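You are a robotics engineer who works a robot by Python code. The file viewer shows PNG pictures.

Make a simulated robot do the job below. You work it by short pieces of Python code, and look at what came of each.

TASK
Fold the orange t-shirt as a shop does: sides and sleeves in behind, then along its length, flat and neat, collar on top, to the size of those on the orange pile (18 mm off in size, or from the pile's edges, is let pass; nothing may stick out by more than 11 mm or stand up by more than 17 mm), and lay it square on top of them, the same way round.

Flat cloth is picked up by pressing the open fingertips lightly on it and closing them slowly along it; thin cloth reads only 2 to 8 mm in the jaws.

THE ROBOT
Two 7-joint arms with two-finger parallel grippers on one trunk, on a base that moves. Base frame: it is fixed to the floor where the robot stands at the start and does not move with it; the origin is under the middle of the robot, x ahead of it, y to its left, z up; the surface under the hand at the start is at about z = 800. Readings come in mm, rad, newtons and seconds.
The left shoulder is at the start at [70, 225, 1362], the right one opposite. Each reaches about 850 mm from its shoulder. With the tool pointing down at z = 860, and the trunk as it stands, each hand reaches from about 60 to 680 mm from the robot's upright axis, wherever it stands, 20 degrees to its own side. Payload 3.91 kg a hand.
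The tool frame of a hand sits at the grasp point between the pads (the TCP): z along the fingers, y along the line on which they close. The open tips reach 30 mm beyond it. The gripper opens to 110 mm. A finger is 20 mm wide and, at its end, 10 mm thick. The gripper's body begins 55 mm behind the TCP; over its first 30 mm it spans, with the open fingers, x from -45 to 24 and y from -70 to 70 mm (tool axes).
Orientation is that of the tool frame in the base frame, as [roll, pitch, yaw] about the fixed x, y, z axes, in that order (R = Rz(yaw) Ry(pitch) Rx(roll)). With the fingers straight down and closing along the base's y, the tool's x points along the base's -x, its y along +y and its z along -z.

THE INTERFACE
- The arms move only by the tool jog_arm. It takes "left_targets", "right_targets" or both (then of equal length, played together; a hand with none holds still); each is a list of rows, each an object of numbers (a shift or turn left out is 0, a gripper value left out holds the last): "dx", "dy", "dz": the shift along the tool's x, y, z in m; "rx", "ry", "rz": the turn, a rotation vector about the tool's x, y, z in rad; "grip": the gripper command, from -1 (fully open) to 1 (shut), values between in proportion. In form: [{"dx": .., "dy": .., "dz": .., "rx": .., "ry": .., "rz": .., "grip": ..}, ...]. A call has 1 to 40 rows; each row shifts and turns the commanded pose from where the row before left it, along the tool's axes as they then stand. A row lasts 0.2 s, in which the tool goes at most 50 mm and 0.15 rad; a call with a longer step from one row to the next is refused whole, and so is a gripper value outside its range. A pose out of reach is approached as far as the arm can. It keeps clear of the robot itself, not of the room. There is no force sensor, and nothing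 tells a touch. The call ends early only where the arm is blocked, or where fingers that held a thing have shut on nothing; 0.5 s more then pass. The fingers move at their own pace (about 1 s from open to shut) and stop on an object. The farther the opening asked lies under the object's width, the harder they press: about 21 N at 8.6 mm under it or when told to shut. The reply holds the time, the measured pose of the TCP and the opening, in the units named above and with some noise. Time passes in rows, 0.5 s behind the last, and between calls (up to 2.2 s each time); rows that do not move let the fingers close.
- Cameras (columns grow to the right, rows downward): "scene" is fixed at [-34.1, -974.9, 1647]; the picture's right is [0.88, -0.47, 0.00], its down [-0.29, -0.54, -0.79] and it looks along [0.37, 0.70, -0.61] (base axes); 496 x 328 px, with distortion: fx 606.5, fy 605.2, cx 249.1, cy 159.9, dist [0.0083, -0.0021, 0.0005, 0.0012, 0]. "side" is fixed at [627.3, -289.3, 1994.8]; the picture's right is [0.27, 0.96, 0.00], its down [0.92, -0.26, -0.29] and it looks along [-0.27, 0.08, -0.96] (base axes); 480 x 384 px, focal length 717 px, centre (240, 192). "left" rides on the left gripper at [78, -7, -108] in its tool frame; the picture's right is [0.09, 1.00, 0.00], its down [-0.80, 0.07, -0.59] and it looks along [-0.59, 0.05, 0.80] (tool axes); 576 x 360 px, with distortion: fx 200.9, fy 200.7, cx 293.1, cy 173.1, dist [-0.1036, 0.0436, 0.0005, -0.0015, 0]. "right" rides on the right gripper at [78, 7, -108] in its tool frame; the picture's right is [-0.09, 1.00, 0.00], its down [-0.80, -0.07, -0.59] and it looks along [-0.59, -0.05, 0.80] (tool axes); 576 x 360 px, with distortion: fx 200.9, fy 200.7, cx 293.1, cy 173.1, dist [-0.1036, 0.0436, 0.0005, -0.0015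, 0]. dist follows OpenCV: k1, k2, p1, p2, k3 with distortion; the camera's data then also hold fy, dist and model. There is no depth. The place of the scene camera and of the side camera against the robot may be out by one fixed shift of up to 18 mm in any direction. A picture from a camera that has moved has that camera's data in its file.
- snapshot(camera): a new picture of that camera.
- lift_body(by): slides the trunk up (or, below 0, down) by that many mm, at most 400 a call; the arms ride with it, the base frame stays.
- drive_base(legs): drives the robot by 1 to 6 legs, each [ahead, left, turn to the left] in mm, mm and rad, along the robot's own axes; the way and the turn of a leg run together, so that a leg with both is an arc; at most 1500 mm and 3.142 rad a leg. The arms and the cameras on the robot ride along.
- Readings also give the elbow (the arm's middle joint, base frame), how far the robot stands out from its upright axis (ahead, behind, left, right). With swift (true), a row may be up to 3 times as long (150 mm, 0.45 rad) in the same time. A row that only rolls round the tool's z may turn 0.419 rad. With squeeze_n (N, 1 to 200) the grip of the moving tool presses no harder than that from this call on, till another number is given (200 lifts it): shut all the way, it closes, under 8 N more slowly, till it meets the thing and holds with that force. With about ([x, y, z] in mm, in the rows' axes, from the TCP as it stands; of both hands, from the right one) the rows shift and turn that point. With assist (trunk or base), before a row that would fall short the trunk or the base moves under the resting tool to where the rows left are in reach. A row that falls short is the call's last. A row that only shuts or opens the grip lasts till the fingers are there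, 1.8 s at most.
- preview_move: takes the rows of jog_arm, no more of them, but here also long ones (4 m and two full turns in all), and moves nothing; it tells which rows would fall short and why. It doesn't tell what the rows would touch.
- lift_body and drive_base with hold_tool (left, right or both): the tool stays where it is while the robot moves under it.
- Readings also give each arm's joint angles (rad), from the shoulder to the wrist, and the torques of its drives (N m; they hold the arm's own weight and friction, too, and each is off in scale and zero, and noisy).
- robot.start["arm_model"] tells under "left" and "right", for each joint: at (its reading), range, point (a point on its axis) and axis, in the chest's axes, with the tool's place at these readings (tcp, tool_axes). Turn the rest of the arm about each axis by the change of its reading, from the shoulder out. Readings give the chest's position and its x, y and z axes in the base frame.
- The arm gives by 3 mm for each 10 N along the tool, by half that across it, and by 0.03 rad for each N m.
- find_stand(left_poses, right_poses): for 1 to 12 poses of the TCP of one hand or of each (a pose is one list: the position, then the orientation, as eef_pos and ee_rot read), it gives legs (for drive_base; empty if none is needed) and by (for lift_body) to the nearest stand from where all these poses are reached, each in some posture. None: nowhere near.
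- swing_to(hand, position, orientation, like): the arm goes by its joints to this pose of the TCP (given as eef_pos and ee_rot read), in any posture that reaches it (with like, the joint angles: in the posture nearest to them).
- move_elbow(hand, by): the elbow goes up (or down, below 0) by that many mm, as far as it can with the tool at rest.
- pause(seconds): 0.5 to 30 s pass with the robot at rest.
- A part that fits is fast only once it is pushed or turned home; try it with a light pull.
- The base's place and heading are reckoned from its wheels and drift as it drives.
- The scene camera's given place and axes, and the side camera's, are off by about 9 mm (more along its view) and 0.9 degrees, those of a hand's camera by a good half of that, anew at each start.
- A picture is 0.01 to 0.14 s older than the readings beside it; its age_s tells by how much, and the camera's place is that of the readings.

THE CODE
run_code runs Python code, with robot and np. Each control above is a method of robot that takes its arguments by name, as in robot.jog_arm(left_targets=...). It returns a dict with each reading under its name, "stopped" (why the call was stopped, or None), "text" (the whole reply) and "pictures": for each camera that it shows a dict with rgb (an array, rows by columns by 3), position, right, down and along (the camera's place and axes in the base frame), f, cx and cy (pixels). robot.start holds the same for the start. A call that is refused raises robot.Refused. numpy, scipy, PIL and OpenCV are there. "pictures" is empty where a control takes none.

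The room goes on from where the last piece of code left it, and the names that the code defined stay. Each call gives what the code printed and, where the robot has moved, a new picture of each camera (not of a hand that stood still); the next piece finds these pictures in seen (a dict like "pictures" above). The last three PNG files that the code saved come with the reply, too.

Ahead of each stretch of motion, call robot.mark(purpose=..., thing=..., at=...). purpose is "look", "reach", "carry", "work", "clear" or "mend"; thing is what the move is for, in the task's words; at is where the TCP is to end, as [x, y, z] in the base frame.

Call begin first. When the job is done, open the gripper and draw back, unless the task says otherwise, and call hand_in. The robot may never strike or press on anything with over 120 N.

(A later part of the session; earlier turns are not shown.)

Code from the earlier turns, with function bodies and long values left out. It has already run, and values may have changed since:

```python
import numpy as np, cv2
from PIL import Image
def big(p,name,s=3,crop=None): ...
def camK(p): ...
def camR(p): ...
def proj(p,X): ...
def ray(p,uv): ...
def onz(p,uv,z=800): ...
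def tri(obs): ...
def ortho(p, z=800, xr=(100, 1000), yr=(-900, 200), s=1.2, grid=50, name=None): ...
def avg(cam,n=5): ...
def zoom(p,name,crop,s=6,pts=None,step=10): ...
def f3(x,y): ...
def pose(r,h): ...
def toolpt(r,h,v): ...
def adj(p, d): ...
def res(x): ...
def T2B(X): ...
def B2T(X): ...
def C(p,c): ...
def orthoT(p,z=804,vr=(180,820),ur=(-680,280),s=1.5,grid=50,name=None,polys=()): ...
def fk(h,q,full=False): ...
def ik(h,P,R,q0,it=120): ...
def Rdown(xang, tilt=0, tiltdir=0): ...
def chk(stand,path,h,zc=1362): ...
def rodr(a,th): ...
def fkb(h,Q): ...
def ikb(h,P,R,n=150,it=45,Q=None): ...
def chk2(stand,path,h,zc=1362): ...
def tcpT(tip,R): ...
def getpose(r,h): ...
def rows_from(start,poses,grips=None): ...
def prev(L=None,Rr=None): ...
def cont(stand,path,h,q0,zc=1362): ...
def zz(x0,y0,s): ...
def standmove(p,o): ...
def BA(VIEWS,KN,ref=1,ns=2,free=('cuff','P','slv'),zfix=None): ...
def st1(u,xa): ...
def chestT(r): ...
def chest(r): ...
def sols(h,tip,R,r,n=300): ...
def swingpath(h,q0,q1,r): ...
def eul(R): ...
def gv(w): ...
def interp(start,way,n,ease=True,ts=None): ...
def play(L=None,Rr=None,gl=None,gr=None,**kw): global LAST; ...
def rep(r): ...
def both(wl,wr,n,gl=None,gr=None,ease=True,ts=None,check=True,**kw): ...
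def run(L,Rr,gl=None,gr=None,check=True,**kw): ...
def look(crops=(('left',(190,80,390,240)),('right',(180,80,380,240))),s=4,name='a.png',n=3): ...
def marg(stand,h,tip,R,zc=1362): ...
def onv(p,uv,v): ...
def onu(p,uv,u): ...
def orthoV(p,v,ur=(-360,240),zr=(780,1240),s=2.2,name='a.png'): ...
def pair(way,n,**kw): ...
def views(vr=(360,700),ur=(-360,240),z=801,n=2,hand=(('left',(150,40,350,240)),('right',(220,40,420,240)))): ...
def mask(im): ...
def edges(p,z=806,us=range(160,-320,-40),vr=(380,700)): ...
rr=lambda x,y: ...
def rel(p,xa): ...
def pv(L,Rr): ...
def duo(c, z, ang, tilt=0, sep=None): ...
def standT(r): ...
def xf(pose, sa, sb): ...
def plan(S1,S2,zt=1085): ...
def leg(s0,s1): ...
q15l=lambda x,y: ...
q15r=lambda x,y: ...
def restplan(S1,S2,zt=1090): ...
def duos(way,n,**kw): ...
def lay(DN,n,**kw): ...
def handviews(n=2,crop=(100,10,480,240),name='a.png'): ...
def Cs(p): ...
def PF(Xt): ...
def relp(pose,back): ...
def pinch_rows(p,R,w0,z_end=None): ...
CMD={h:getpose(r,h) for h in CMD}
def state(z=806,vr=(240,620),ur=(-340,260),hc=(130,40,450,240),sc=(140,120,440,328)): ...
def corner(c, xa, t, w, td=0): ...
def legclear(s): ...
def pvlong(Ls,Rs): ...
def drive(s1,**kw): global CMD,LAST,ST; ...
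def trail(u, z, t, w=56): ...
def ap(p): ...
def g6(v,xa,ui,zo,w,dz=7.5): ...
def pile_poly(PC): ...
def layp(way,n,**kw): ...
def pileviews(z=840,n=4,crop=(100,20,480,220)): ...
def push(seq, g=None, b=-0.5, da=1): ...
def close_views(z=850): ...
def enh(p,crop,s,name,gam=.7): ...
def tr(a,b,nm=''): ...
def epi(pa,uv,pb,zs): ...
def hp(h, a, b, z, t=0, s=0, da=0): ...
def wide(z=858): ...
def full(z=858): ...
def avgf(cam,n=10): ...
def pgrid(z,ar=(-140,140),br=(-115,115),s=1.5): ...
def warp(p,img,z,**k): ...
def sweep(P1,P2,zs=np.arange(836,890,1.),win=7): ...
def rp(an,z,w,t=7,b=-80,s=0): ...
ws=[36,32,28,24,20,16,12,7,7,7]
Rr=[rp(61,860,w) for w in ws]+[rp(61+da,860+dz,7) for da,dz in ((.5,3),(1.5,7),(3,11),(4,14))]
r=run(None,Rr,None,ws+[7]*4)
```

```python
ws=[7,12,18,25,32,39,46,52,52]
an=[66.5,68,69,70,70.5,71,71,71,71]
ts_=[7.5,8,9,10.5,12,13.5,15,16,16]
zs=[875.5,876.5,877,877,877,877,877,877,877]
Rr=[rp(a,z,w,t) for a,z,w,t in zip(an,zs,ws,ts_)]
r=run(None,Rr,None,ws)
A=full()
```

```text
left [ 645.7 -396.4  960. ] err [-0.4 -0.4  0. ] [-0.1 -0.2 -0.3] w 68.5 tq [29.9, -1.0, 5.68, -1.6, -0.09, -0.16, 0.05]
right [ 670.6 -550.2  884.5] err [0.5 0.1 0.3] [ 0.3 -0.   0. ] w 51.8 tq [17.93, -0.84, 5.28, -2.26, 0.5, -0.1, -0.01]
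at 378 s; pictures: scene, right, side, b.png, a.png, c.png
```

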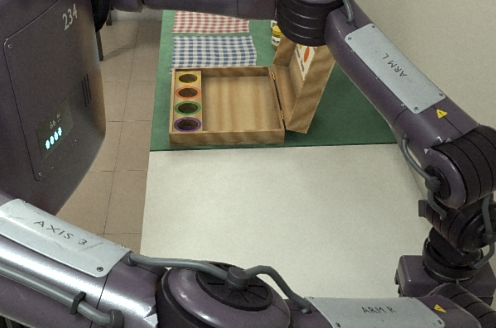

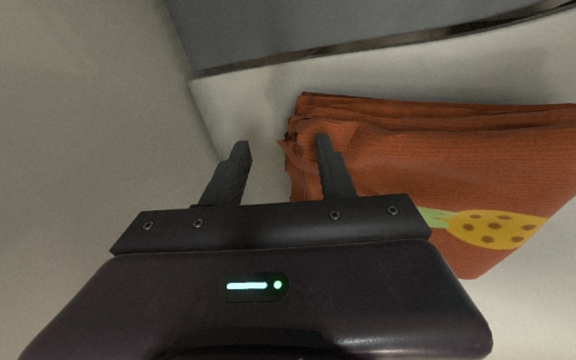

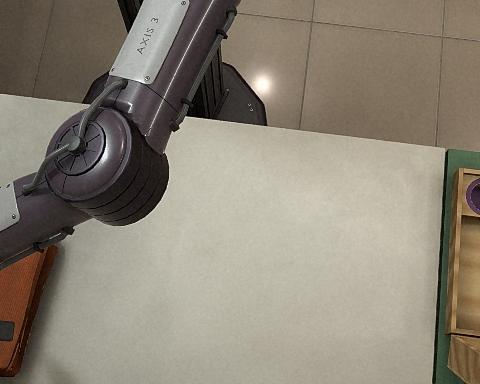

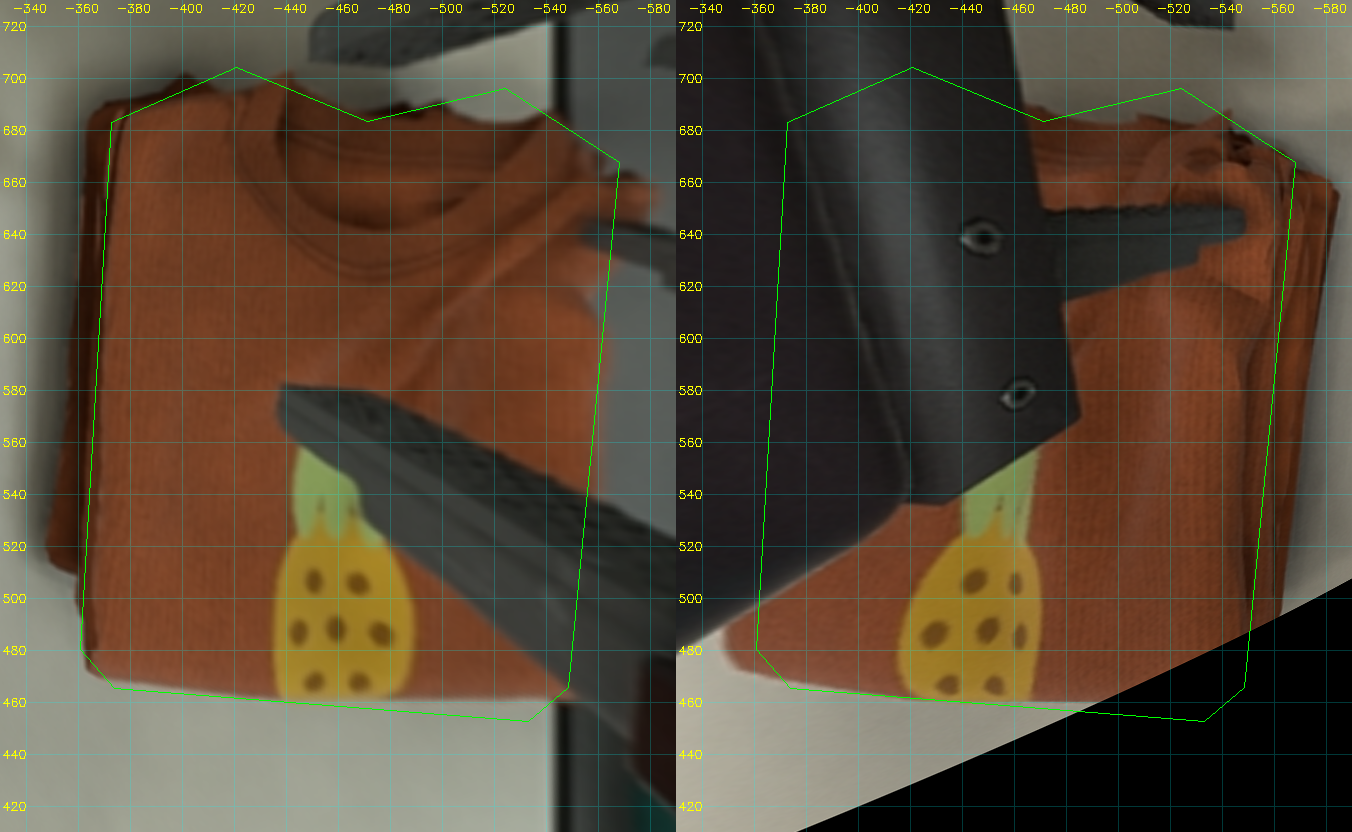

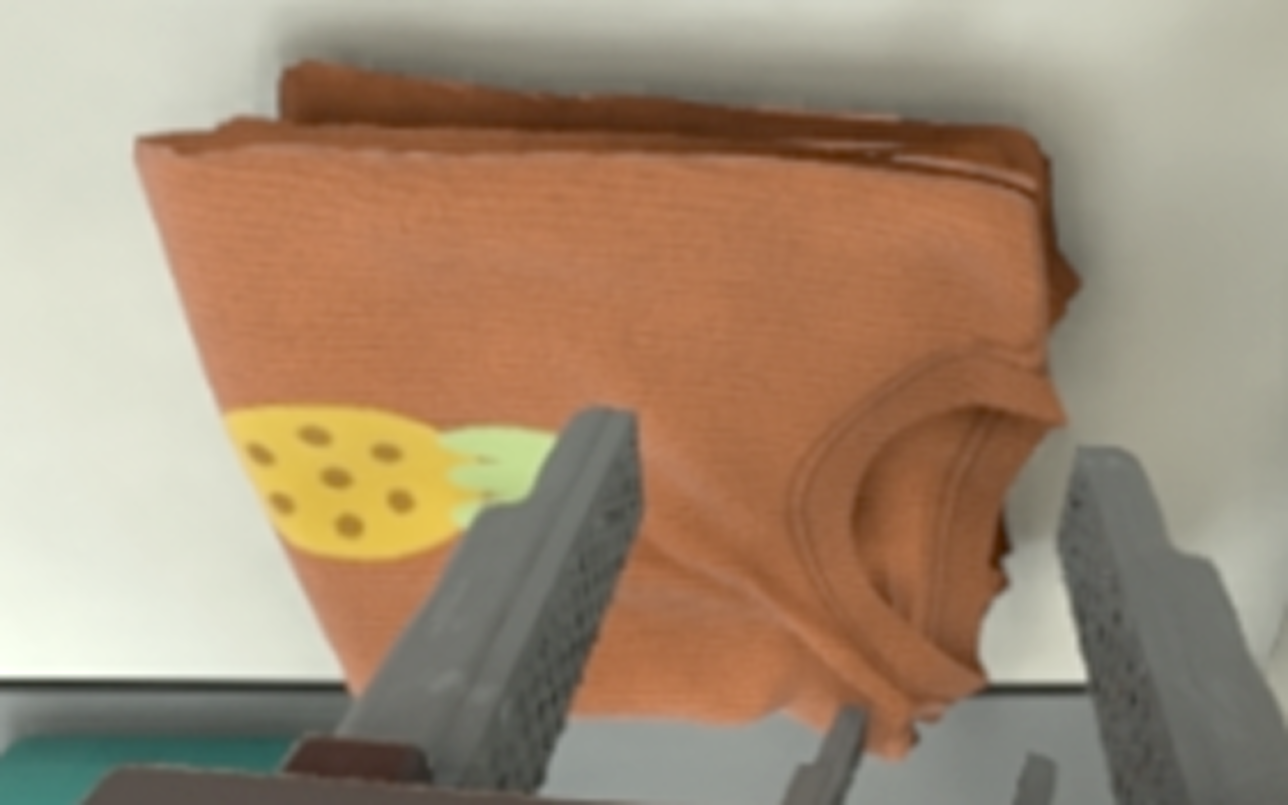

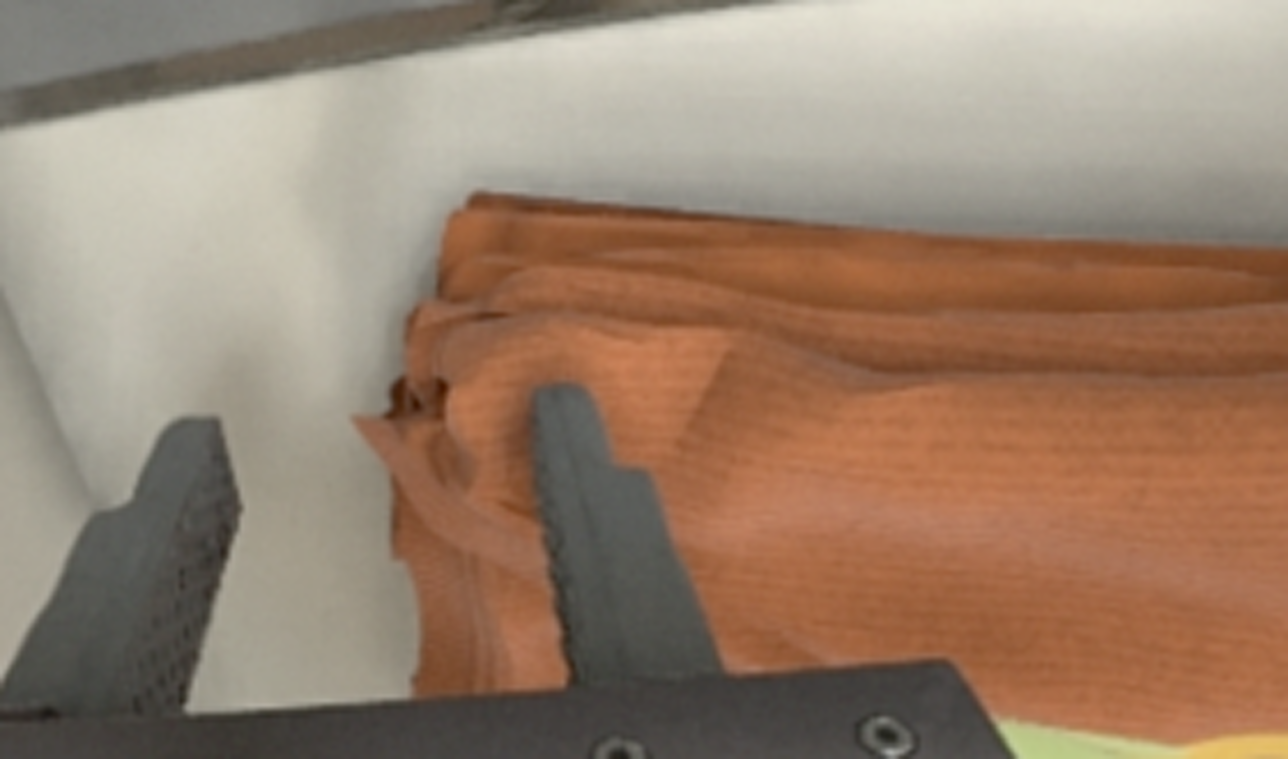

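```python
pl=avgf('left',10) if False else None
```

```text
at 378 s; pictures: none, as the robot has not moved
```

```python
pl=avgf('left',10);pr=avgf('right',10)
def enh2(p,crop,s,name,gam=.8,gain=1.5,sh=1.0):
    a=p['f32'][crop[1]:crop[3],crop[0]:crop[2]]/255
    a=a+sh*(a-cv2.GaussianBlur(a,(0,0),1.2))
    a=np.clip(a*gain,0,1)**gam
    Image.fromarray(np.clip(cv2.resize(a*255,None,fx=s,fy=s,interpolation=cv2.INTER_CUBIC),0,255).astype(np.uint8)).save(name)
enh2(pl,(240,150,340,225),12,'a.png',gain=1.8);enh2(pr,(265,85,385,185),10,'c.png',gain=1.8)
Lc=C(pl,'left');Rc=C(pr,'right');zL=zz(240,150,12);zR=zz(265,85,10)
```

```text
at 378 s; pictures: a.png, c.png
```

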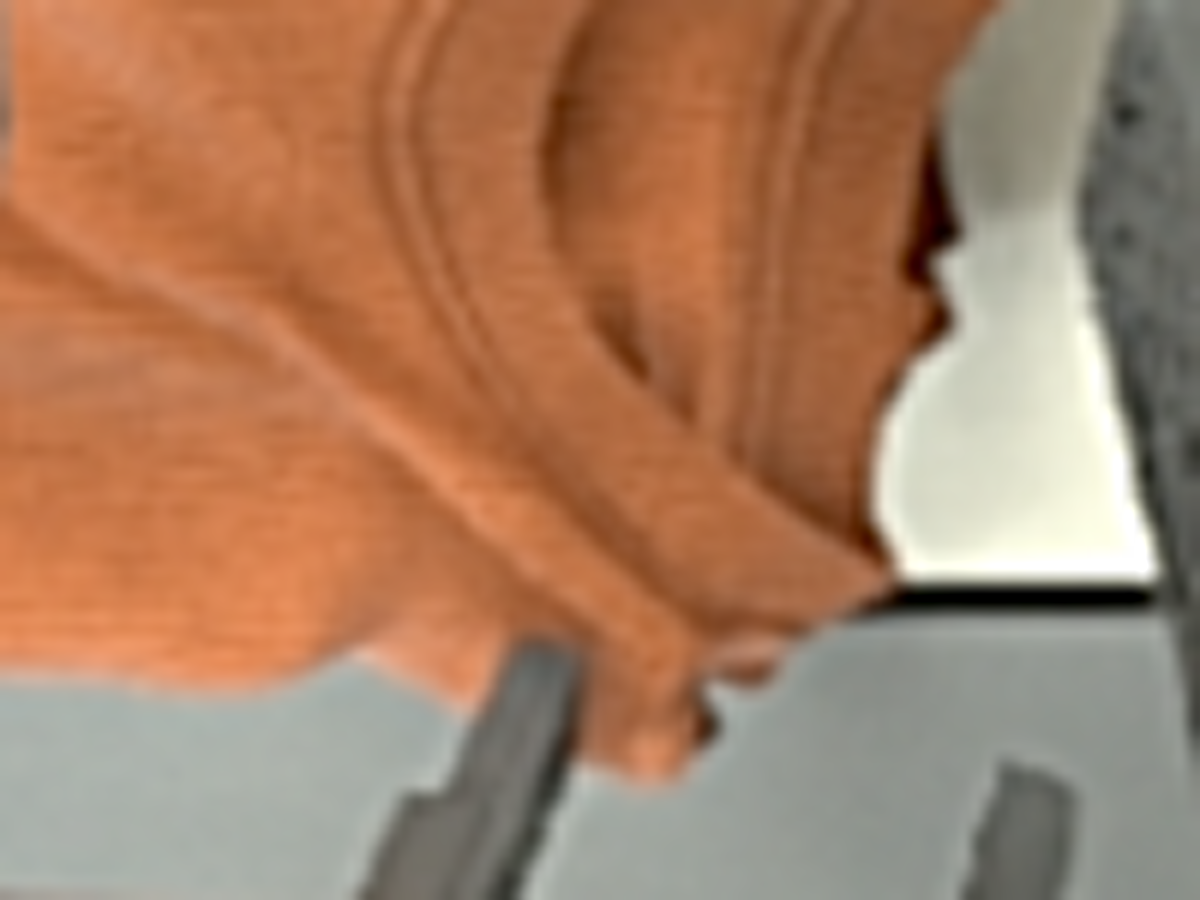

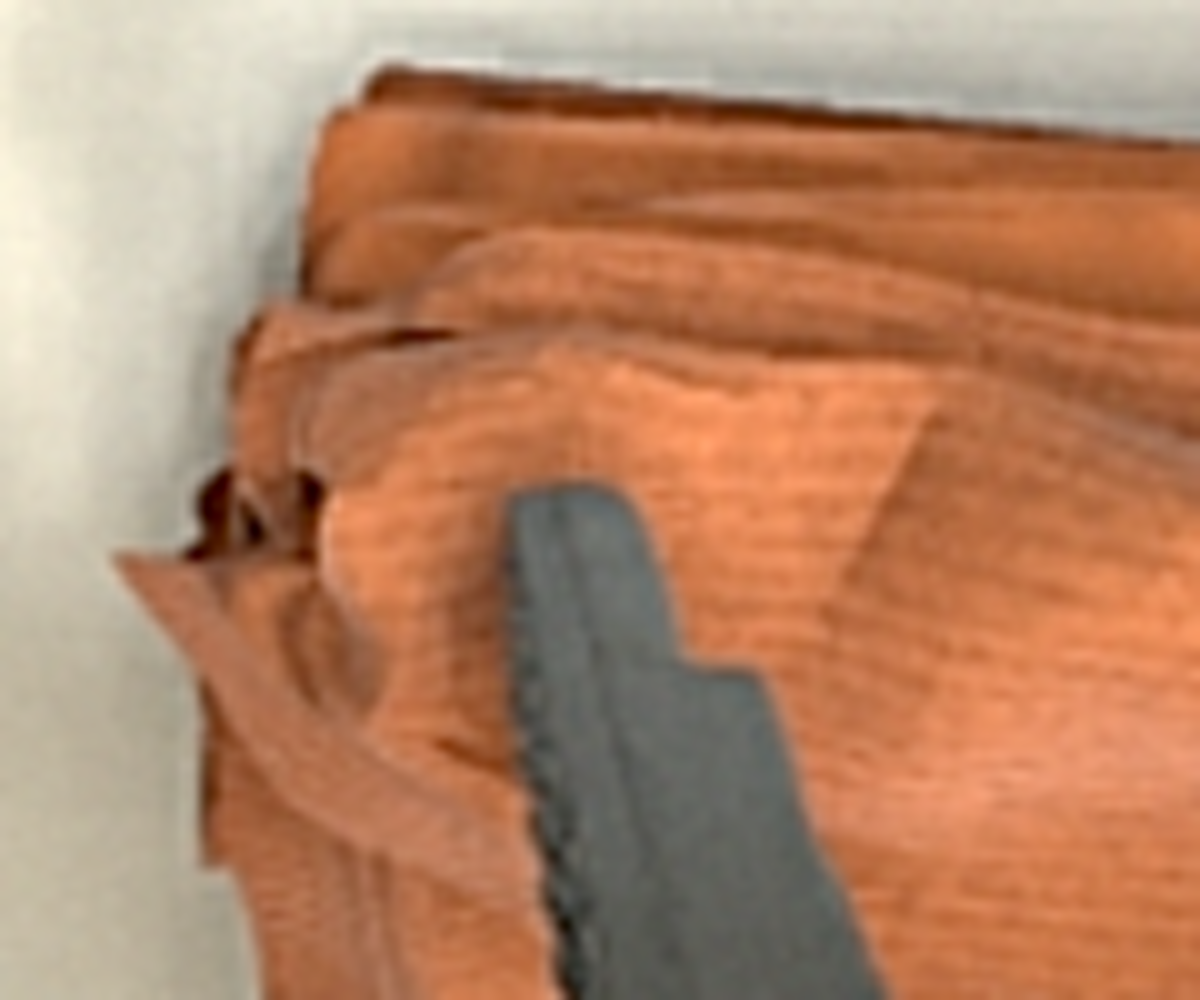

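```python
tr((895,580),(112,555),'collar tip')
tr((660,780),(320,400),'crest outer?')
tr((660,780),(330,520),'crest outer2?')
tr((660,660),(370,680),'crest inner?')
tr((715,730),(300,400),'wing?')
tr((370,655),(945,385),'dent')
tr((770,670),(250,480),'hem corner?')
tr((950,320),(205,865),'hem flap')
for nm,px in (('crest',(660,780)),('crest2',(660,660)),('crest3',(480,520)),('crest4',(280,330))):
    for z in (870,880,890):
        X=onz(Lc,zL(*px),z);print(nm,z,X)
```

```text
collar tip [113.1 -71.3 857.4] [[0.3, 0.1], [0.6, -0.0]]
crest outer? [ 84.9 -94.8 874.1] [[1.1, 0.4], [2.3, 0.1]]
crest outer2? [ 83.6 -87.6 880.2] [[0.8, 0.2], [1.6, 0.1]]
crest inner? [ 82.5 -70.5 875.4] [[1.0, 0.3], [2.0, 0.1]]
wing? [ 90.5 -91.6 867. ] [[0.1, 0.0], [0.2, 0.0]]
dent [ 41.6 -90.6 857.7] [[-1.1, -0.1], [-2.2, -0.2]]
hem corner? [ 96.8 -82.7 863.8] [[-0.0, -0.0], [-0.0, -0.0]]
hem flap [112.7 -30.9 851.6] [[-0.8, -0.3], [-1.2, 0.0]]
crest 870 [[ 375.25907018 -782.5717764   870.        ]]
crest 880 [[ 379.65565401 -771.93502677  880.        ]]
crest 890 [[ 384.05223783 -761.29827713  890.        ]]
crest2 870 [[ 384.32690924 -761.11729226  870.        ]]
crest2 880 [[ 388.30597613 -751.46838663  880.        ]]
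crest2 890 [[ 392.28504302 -741.819481    890.        ]]
crest3 870 [[ 373.67009982 -729.68706146  870.        ]]
crest3 880 [[ 378.13984574 -721.48532021  880.        ]]
crest3 890 [[ 382.60959165 -713.28357897  890.        ]]
crest4 870 [[ 365.36769963 -693.69899079  870.        ]]
crest4 880 [[ 370.21971884 -687.15427377  880.        ]]
crest4 890 [[ 375.07173805 -680.60955675  890.        ]]
at 378 s; pictures: none, as the robot has not moved
```

```python
def fp(af,z,w,t=0,b=-82,s=0):
    t_=np.radians(t);return hp('right',af-np.cos(t_)*w/2,b,z-np.sin(t_)*w/2,t,s)
robot.mark(purpose="mend",thing="orange t-shirt, right shoulder",at=list(map(float,T2B(fp(82,890,52)[0]))))
r=both(None,[rp(64,886,52,13,-80),rp(46,893,52,6,-81),fp(82,890,52,0)],7)
A=full()
```

```text
left [ 645.6 -396.3  960. ] err [-0.5 -0.4  0. ] [-0.1 -0.2 -0.3] w 68.5 tq [29.49, -0.47, 5.69, -1.35, -0.11, -0.16, 0.07]
right [ 630.  -550.   889.2] err [-0.  -0.8 -0.8] [0.2 0.  0. ] w 51.8 tq [18.58, -0.13, 3.71, -3.58, 0.1, -0.09, -0.01]
at 381 s; pictures: scene, right, side, b.png, a.png, c.png
```

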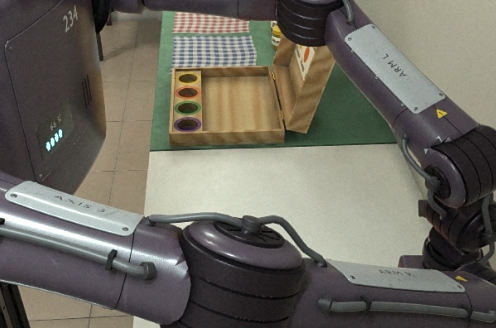

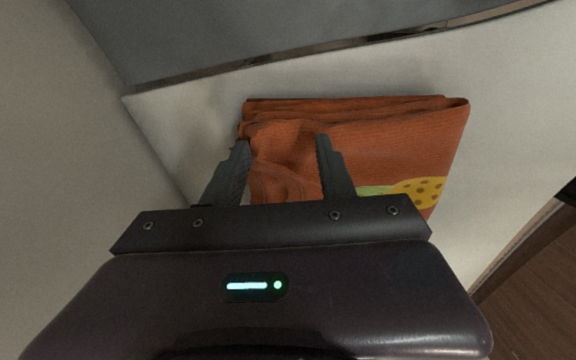

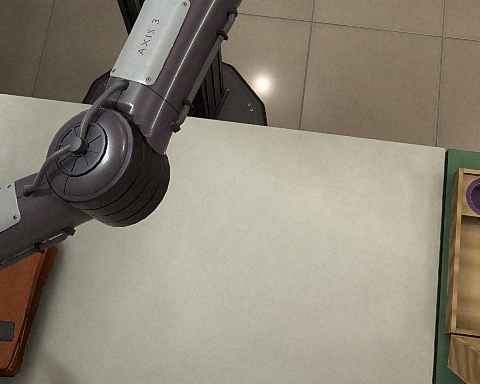

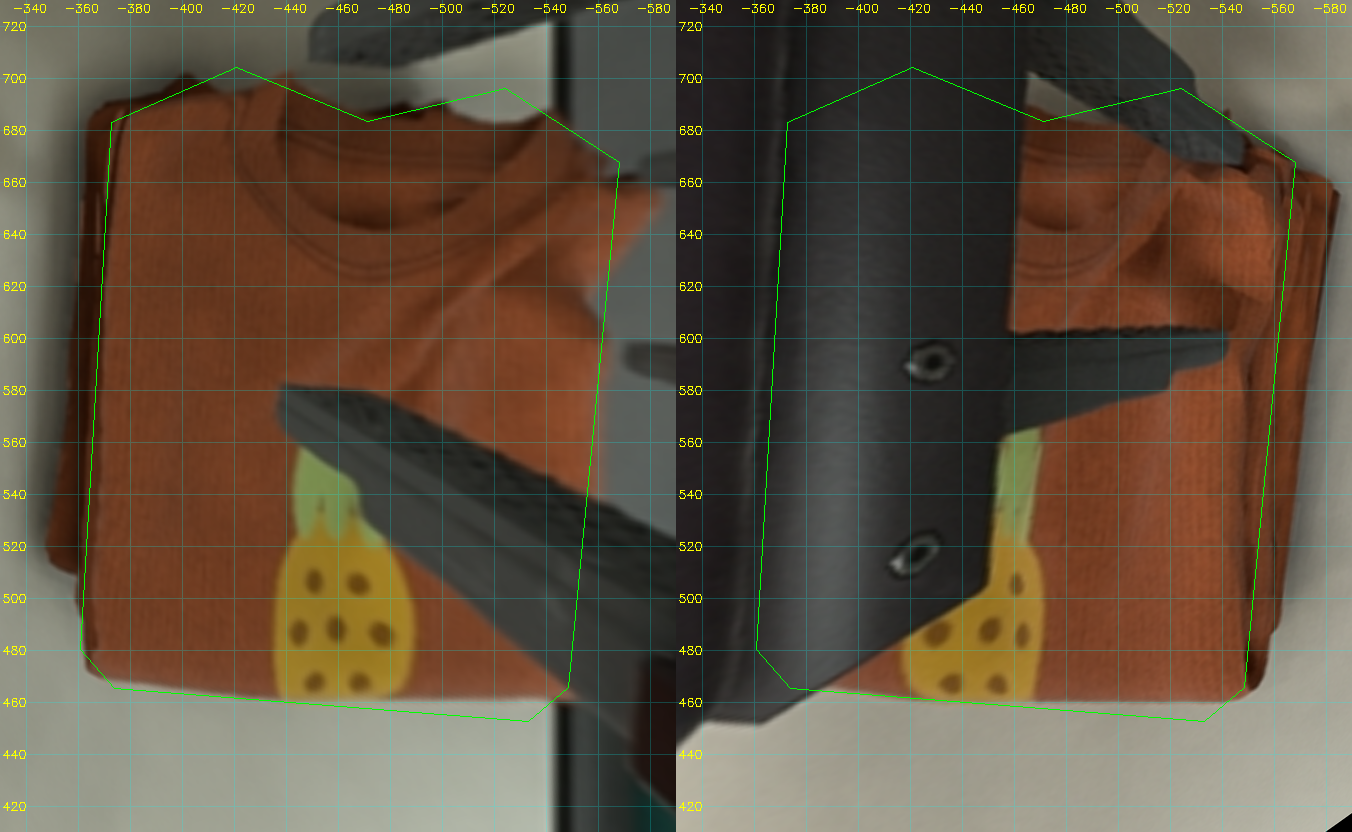

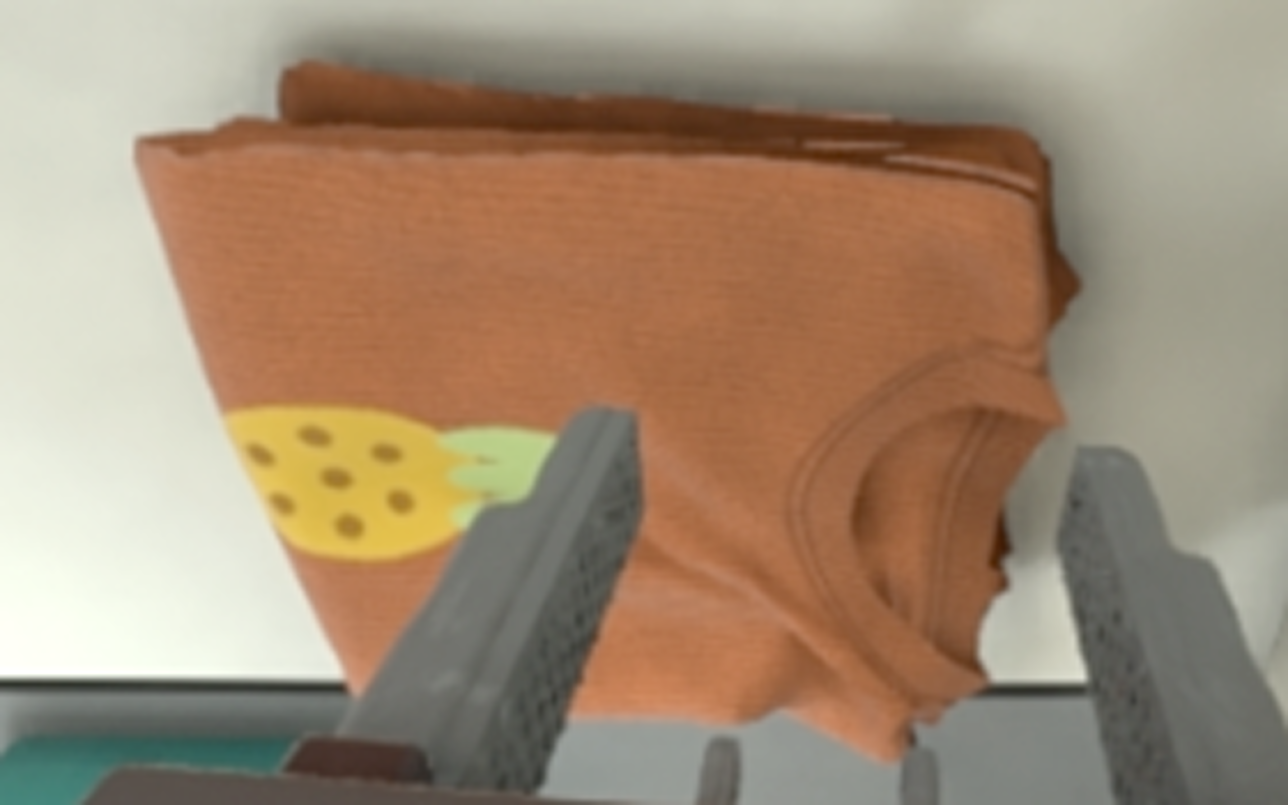

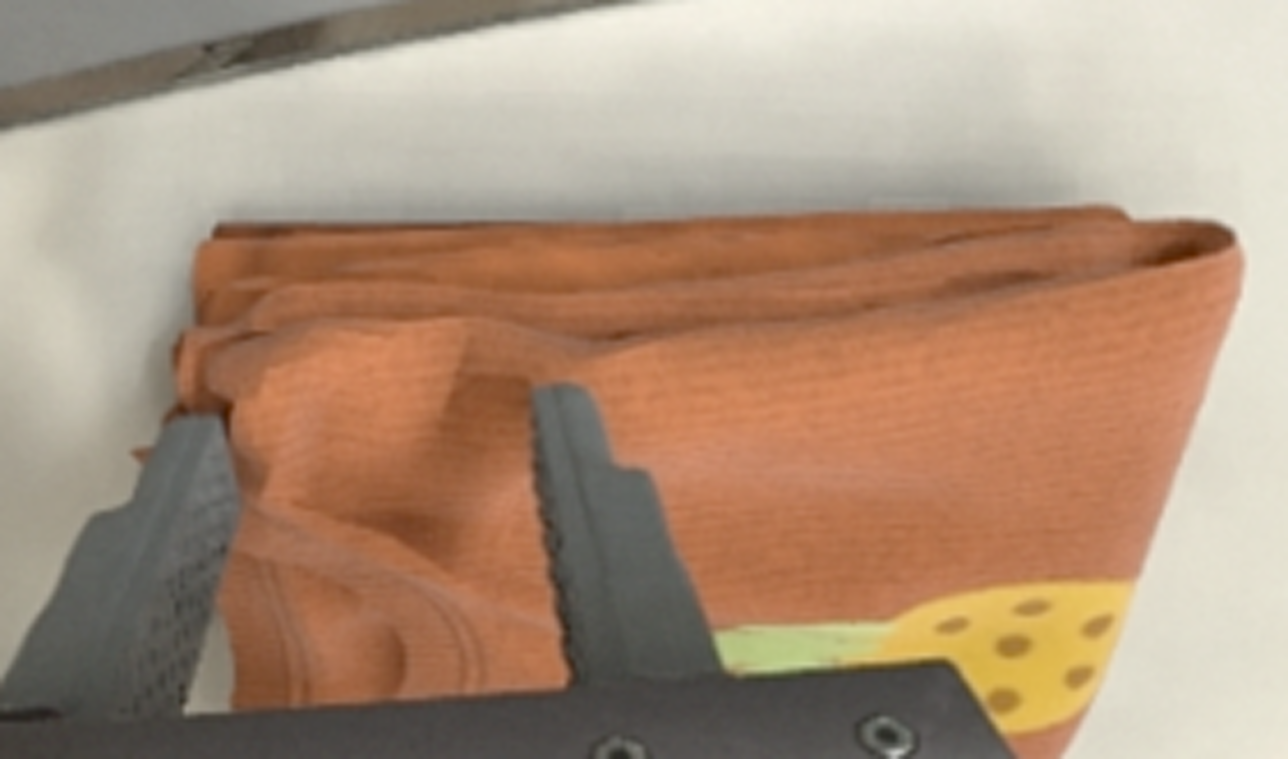

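```python
robot.mark(purpose="mend",thing="orange t-shirt, right shoulder",at=list(map(float,T2B(fp(68,853,38)[0]))))
pts=[(81,885,52),(80,880,52),(79,876,48),(77,872,48),(75,868,44),(73,864,44),(71,860,40),(69,857,40),(68,854,37),(68,853,37)]
Rr=[fp(a,z,w) for a,z,w in pts]
r=run(None,Rr,None,[p[2] for p in pts])
A=full()
```

```text
left [ 645.6 -396.1  960.2] err [-0.5 -0.1  0.2] [-0.1 -0.3 -0.3] w 68.5 tq [29.12, -0.98, 5.49, -1.58, -0.13, -0.04, 0.05]
right [ 624.8 -548.4  854. ] err [1.2 0.3 1. ] [-0.1 -0.3  0.1] w 37.0 tq [16.88, -1.33, 2.5, -3.07, 0.02, 0.11, 0.0]
at 383 s; pictures: scene, right, side, b.png, a.png, c.png
```

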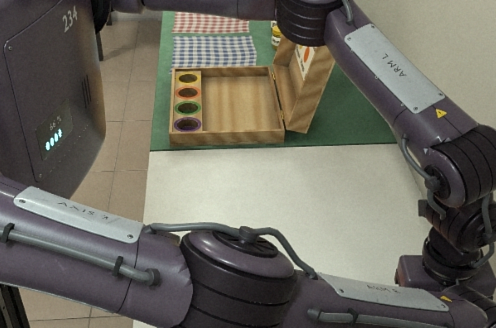

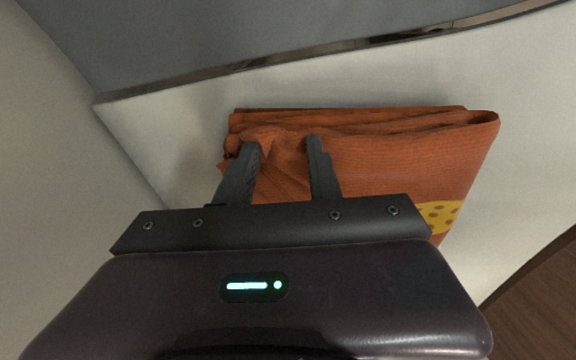

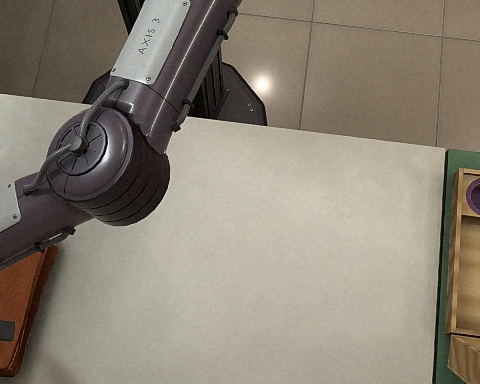

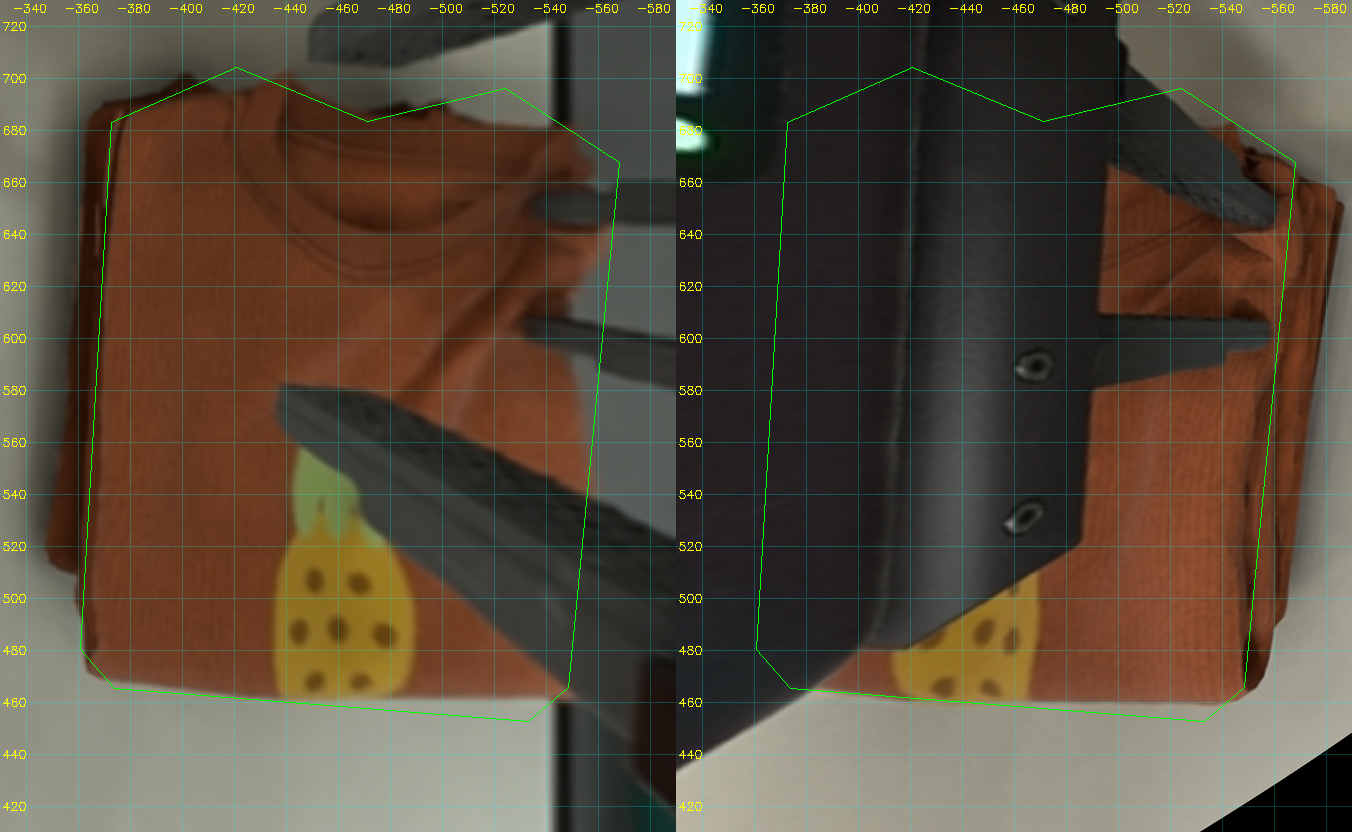

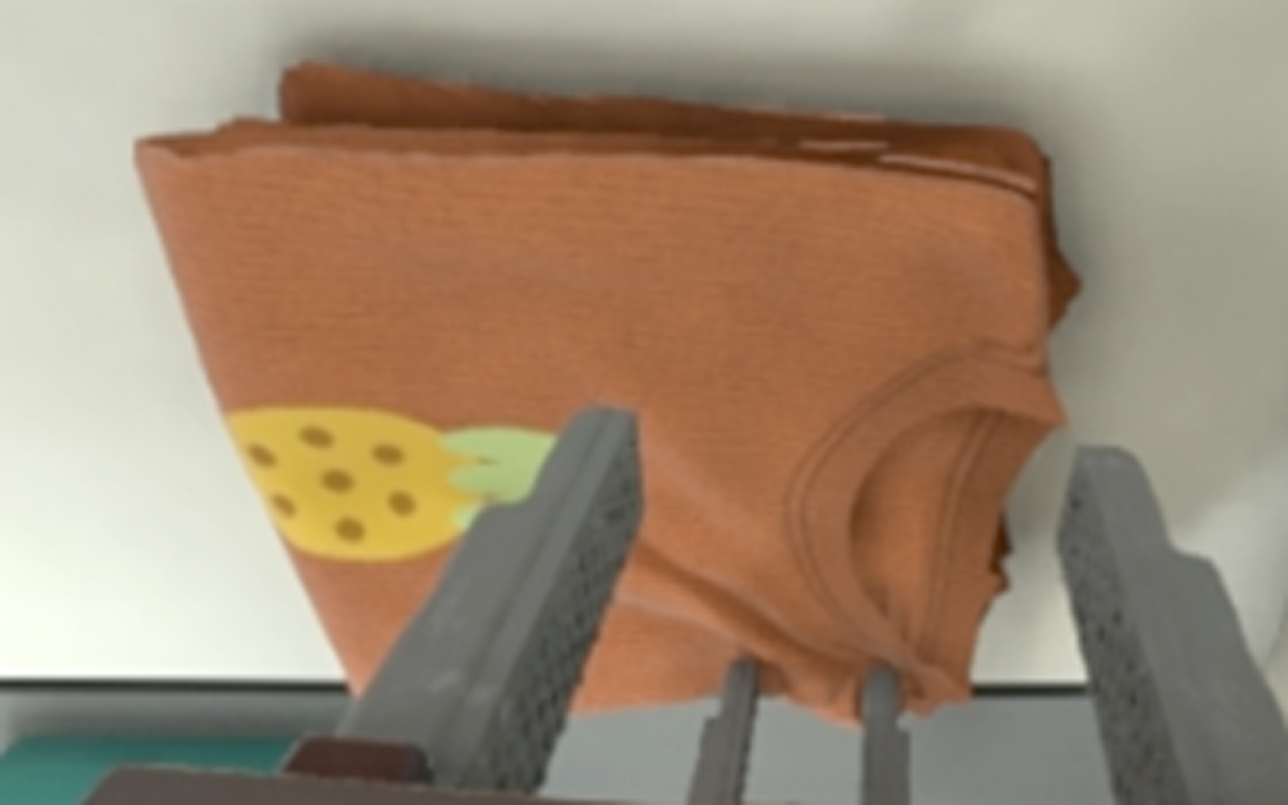

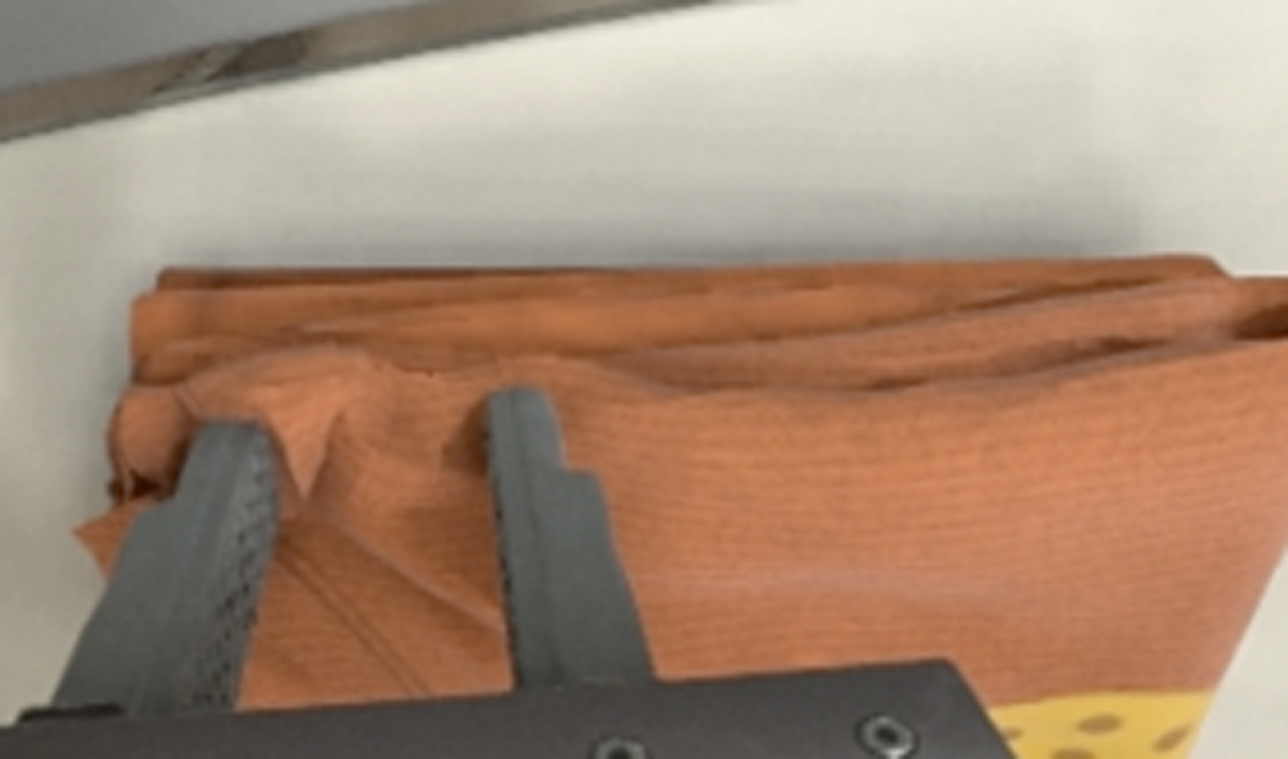

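```python
def cv2x(cl=(240,150,340,225),cr=(205,95,325,195)):
    global pl,pr,Lc,Rc,zL,zR
    pl=avgf('left',10);pr=avgf('right',10)
    enh2(pl,cl,12,'a.png',gain=1.8,sh=.7);enh2(pr,cr,10,'c.png',gain=1.8,sh=.7)
    Lc=C(pl,'left');Rc=C(pr,'right');zL=zz(cl[0],cl[1],12);zR=zz(cr[0],cr[1],10)
cv2x()
```

```text
at 383 s; pictures: a.png, c.png
```

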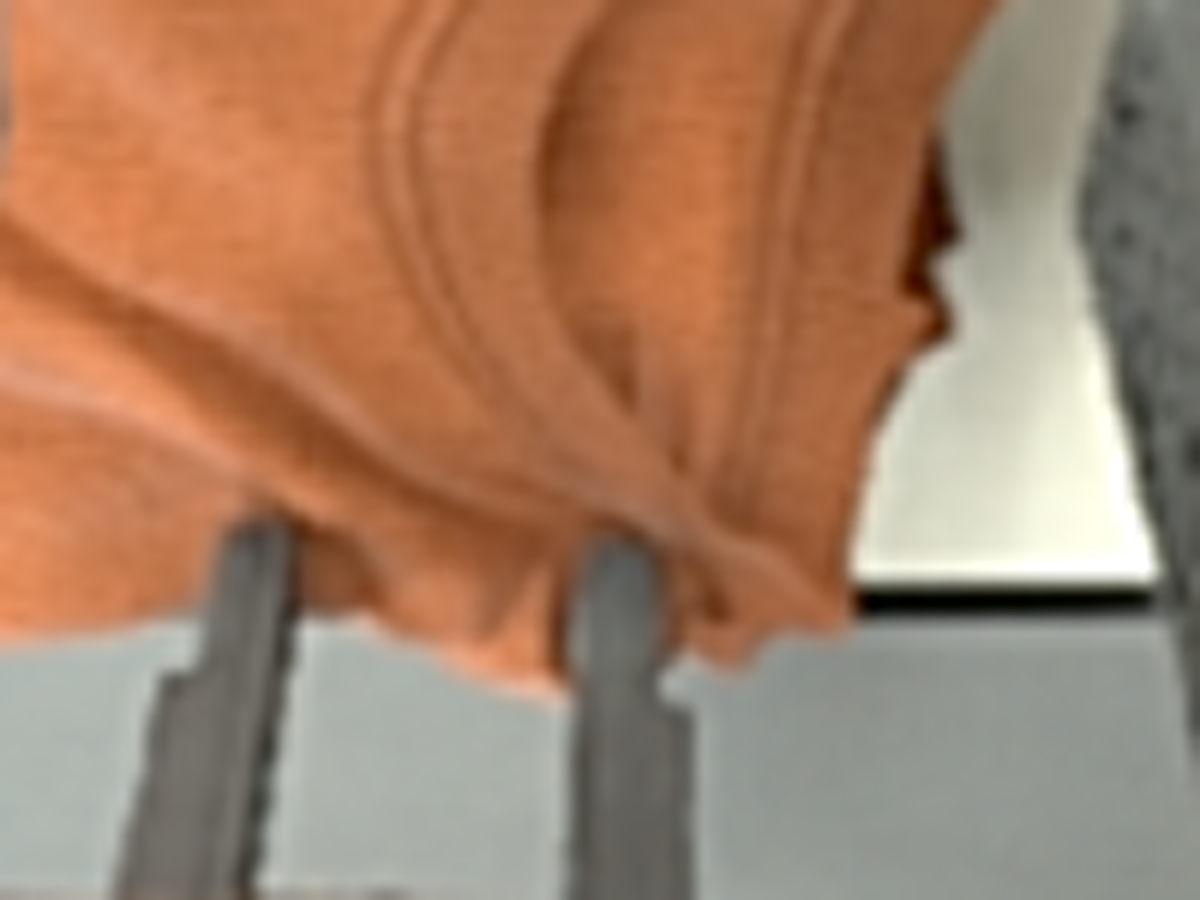

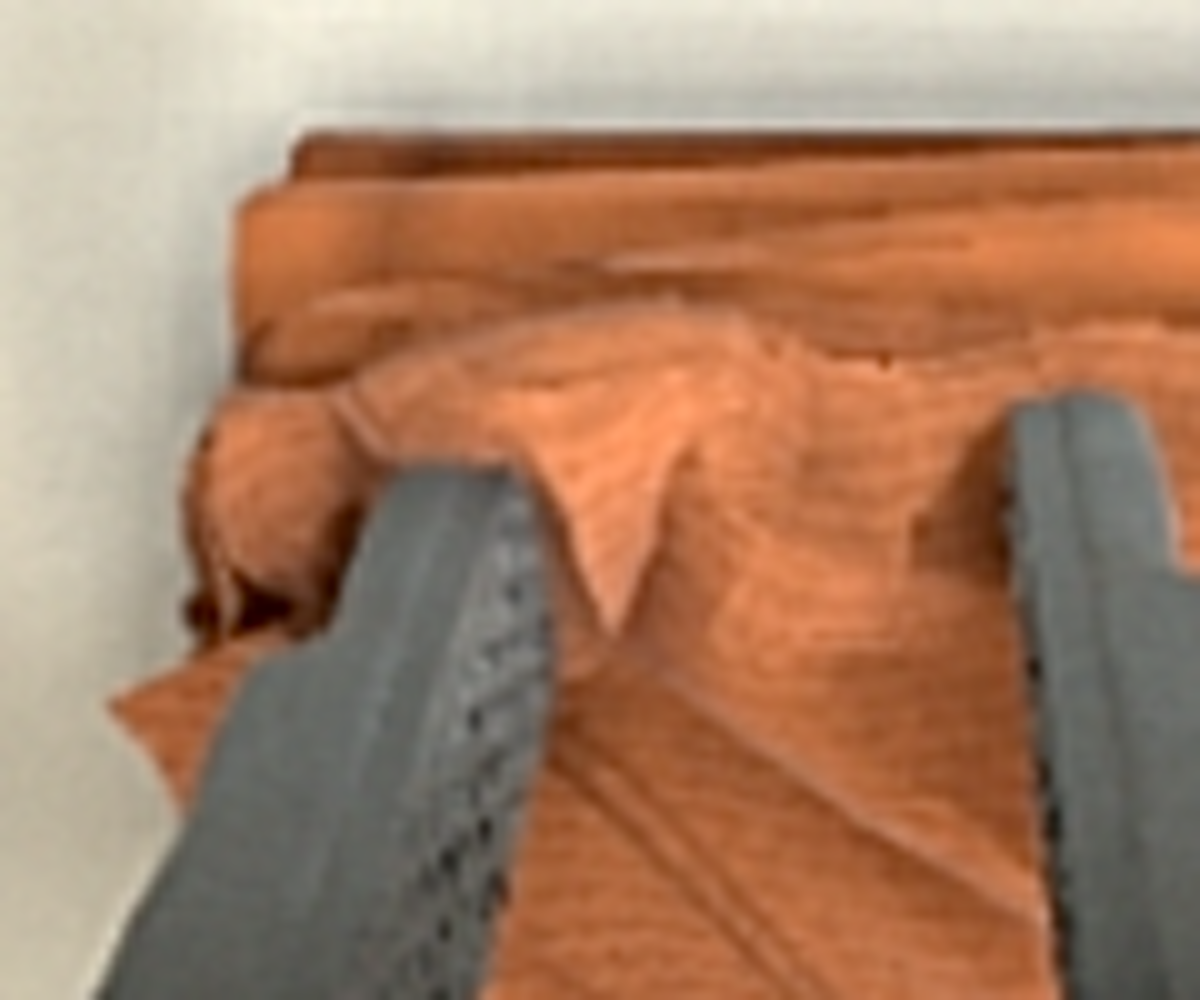

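```python
robot.mark(purpose="mend",thing="orange t-shirt, right shoulder",at=list(map(float,T2B(fp(84,852,53)[0]))))
pts=[(68,852,37),(69.5,851.5,40.2),(72.5,851.5,43.4),(76,851.5,46.6),(79,851.5,49.8),(82,851.5,53),(84,851.5,53),(84,851.5,53)]
Rr=[fp(a,z,a-31) for a,z,w in pts]
r=run(None,Rr,None,[p[2] for p in pts])
A=full();cv2x()
```

```text
left [ 645.5 -396.1  960.2] err [-0.6 -0.1  0.2] [-0.1 -0.3 -0.3] w 68.5 tq [28.98, -0.89, 5.41, -1.5, -0.07, -0.13, 0.06]
right [ 632.3 -549.1  851.6] err [0.8 0.2 0.1] [0.1 0.1 0.1] w 53.3 tq [16.94, -1.56, 1.55, -4.07, 0.49, -0.13, 0.01]
at 385 s; pictures: scene, right, side, b.png, a.png, c.png
```

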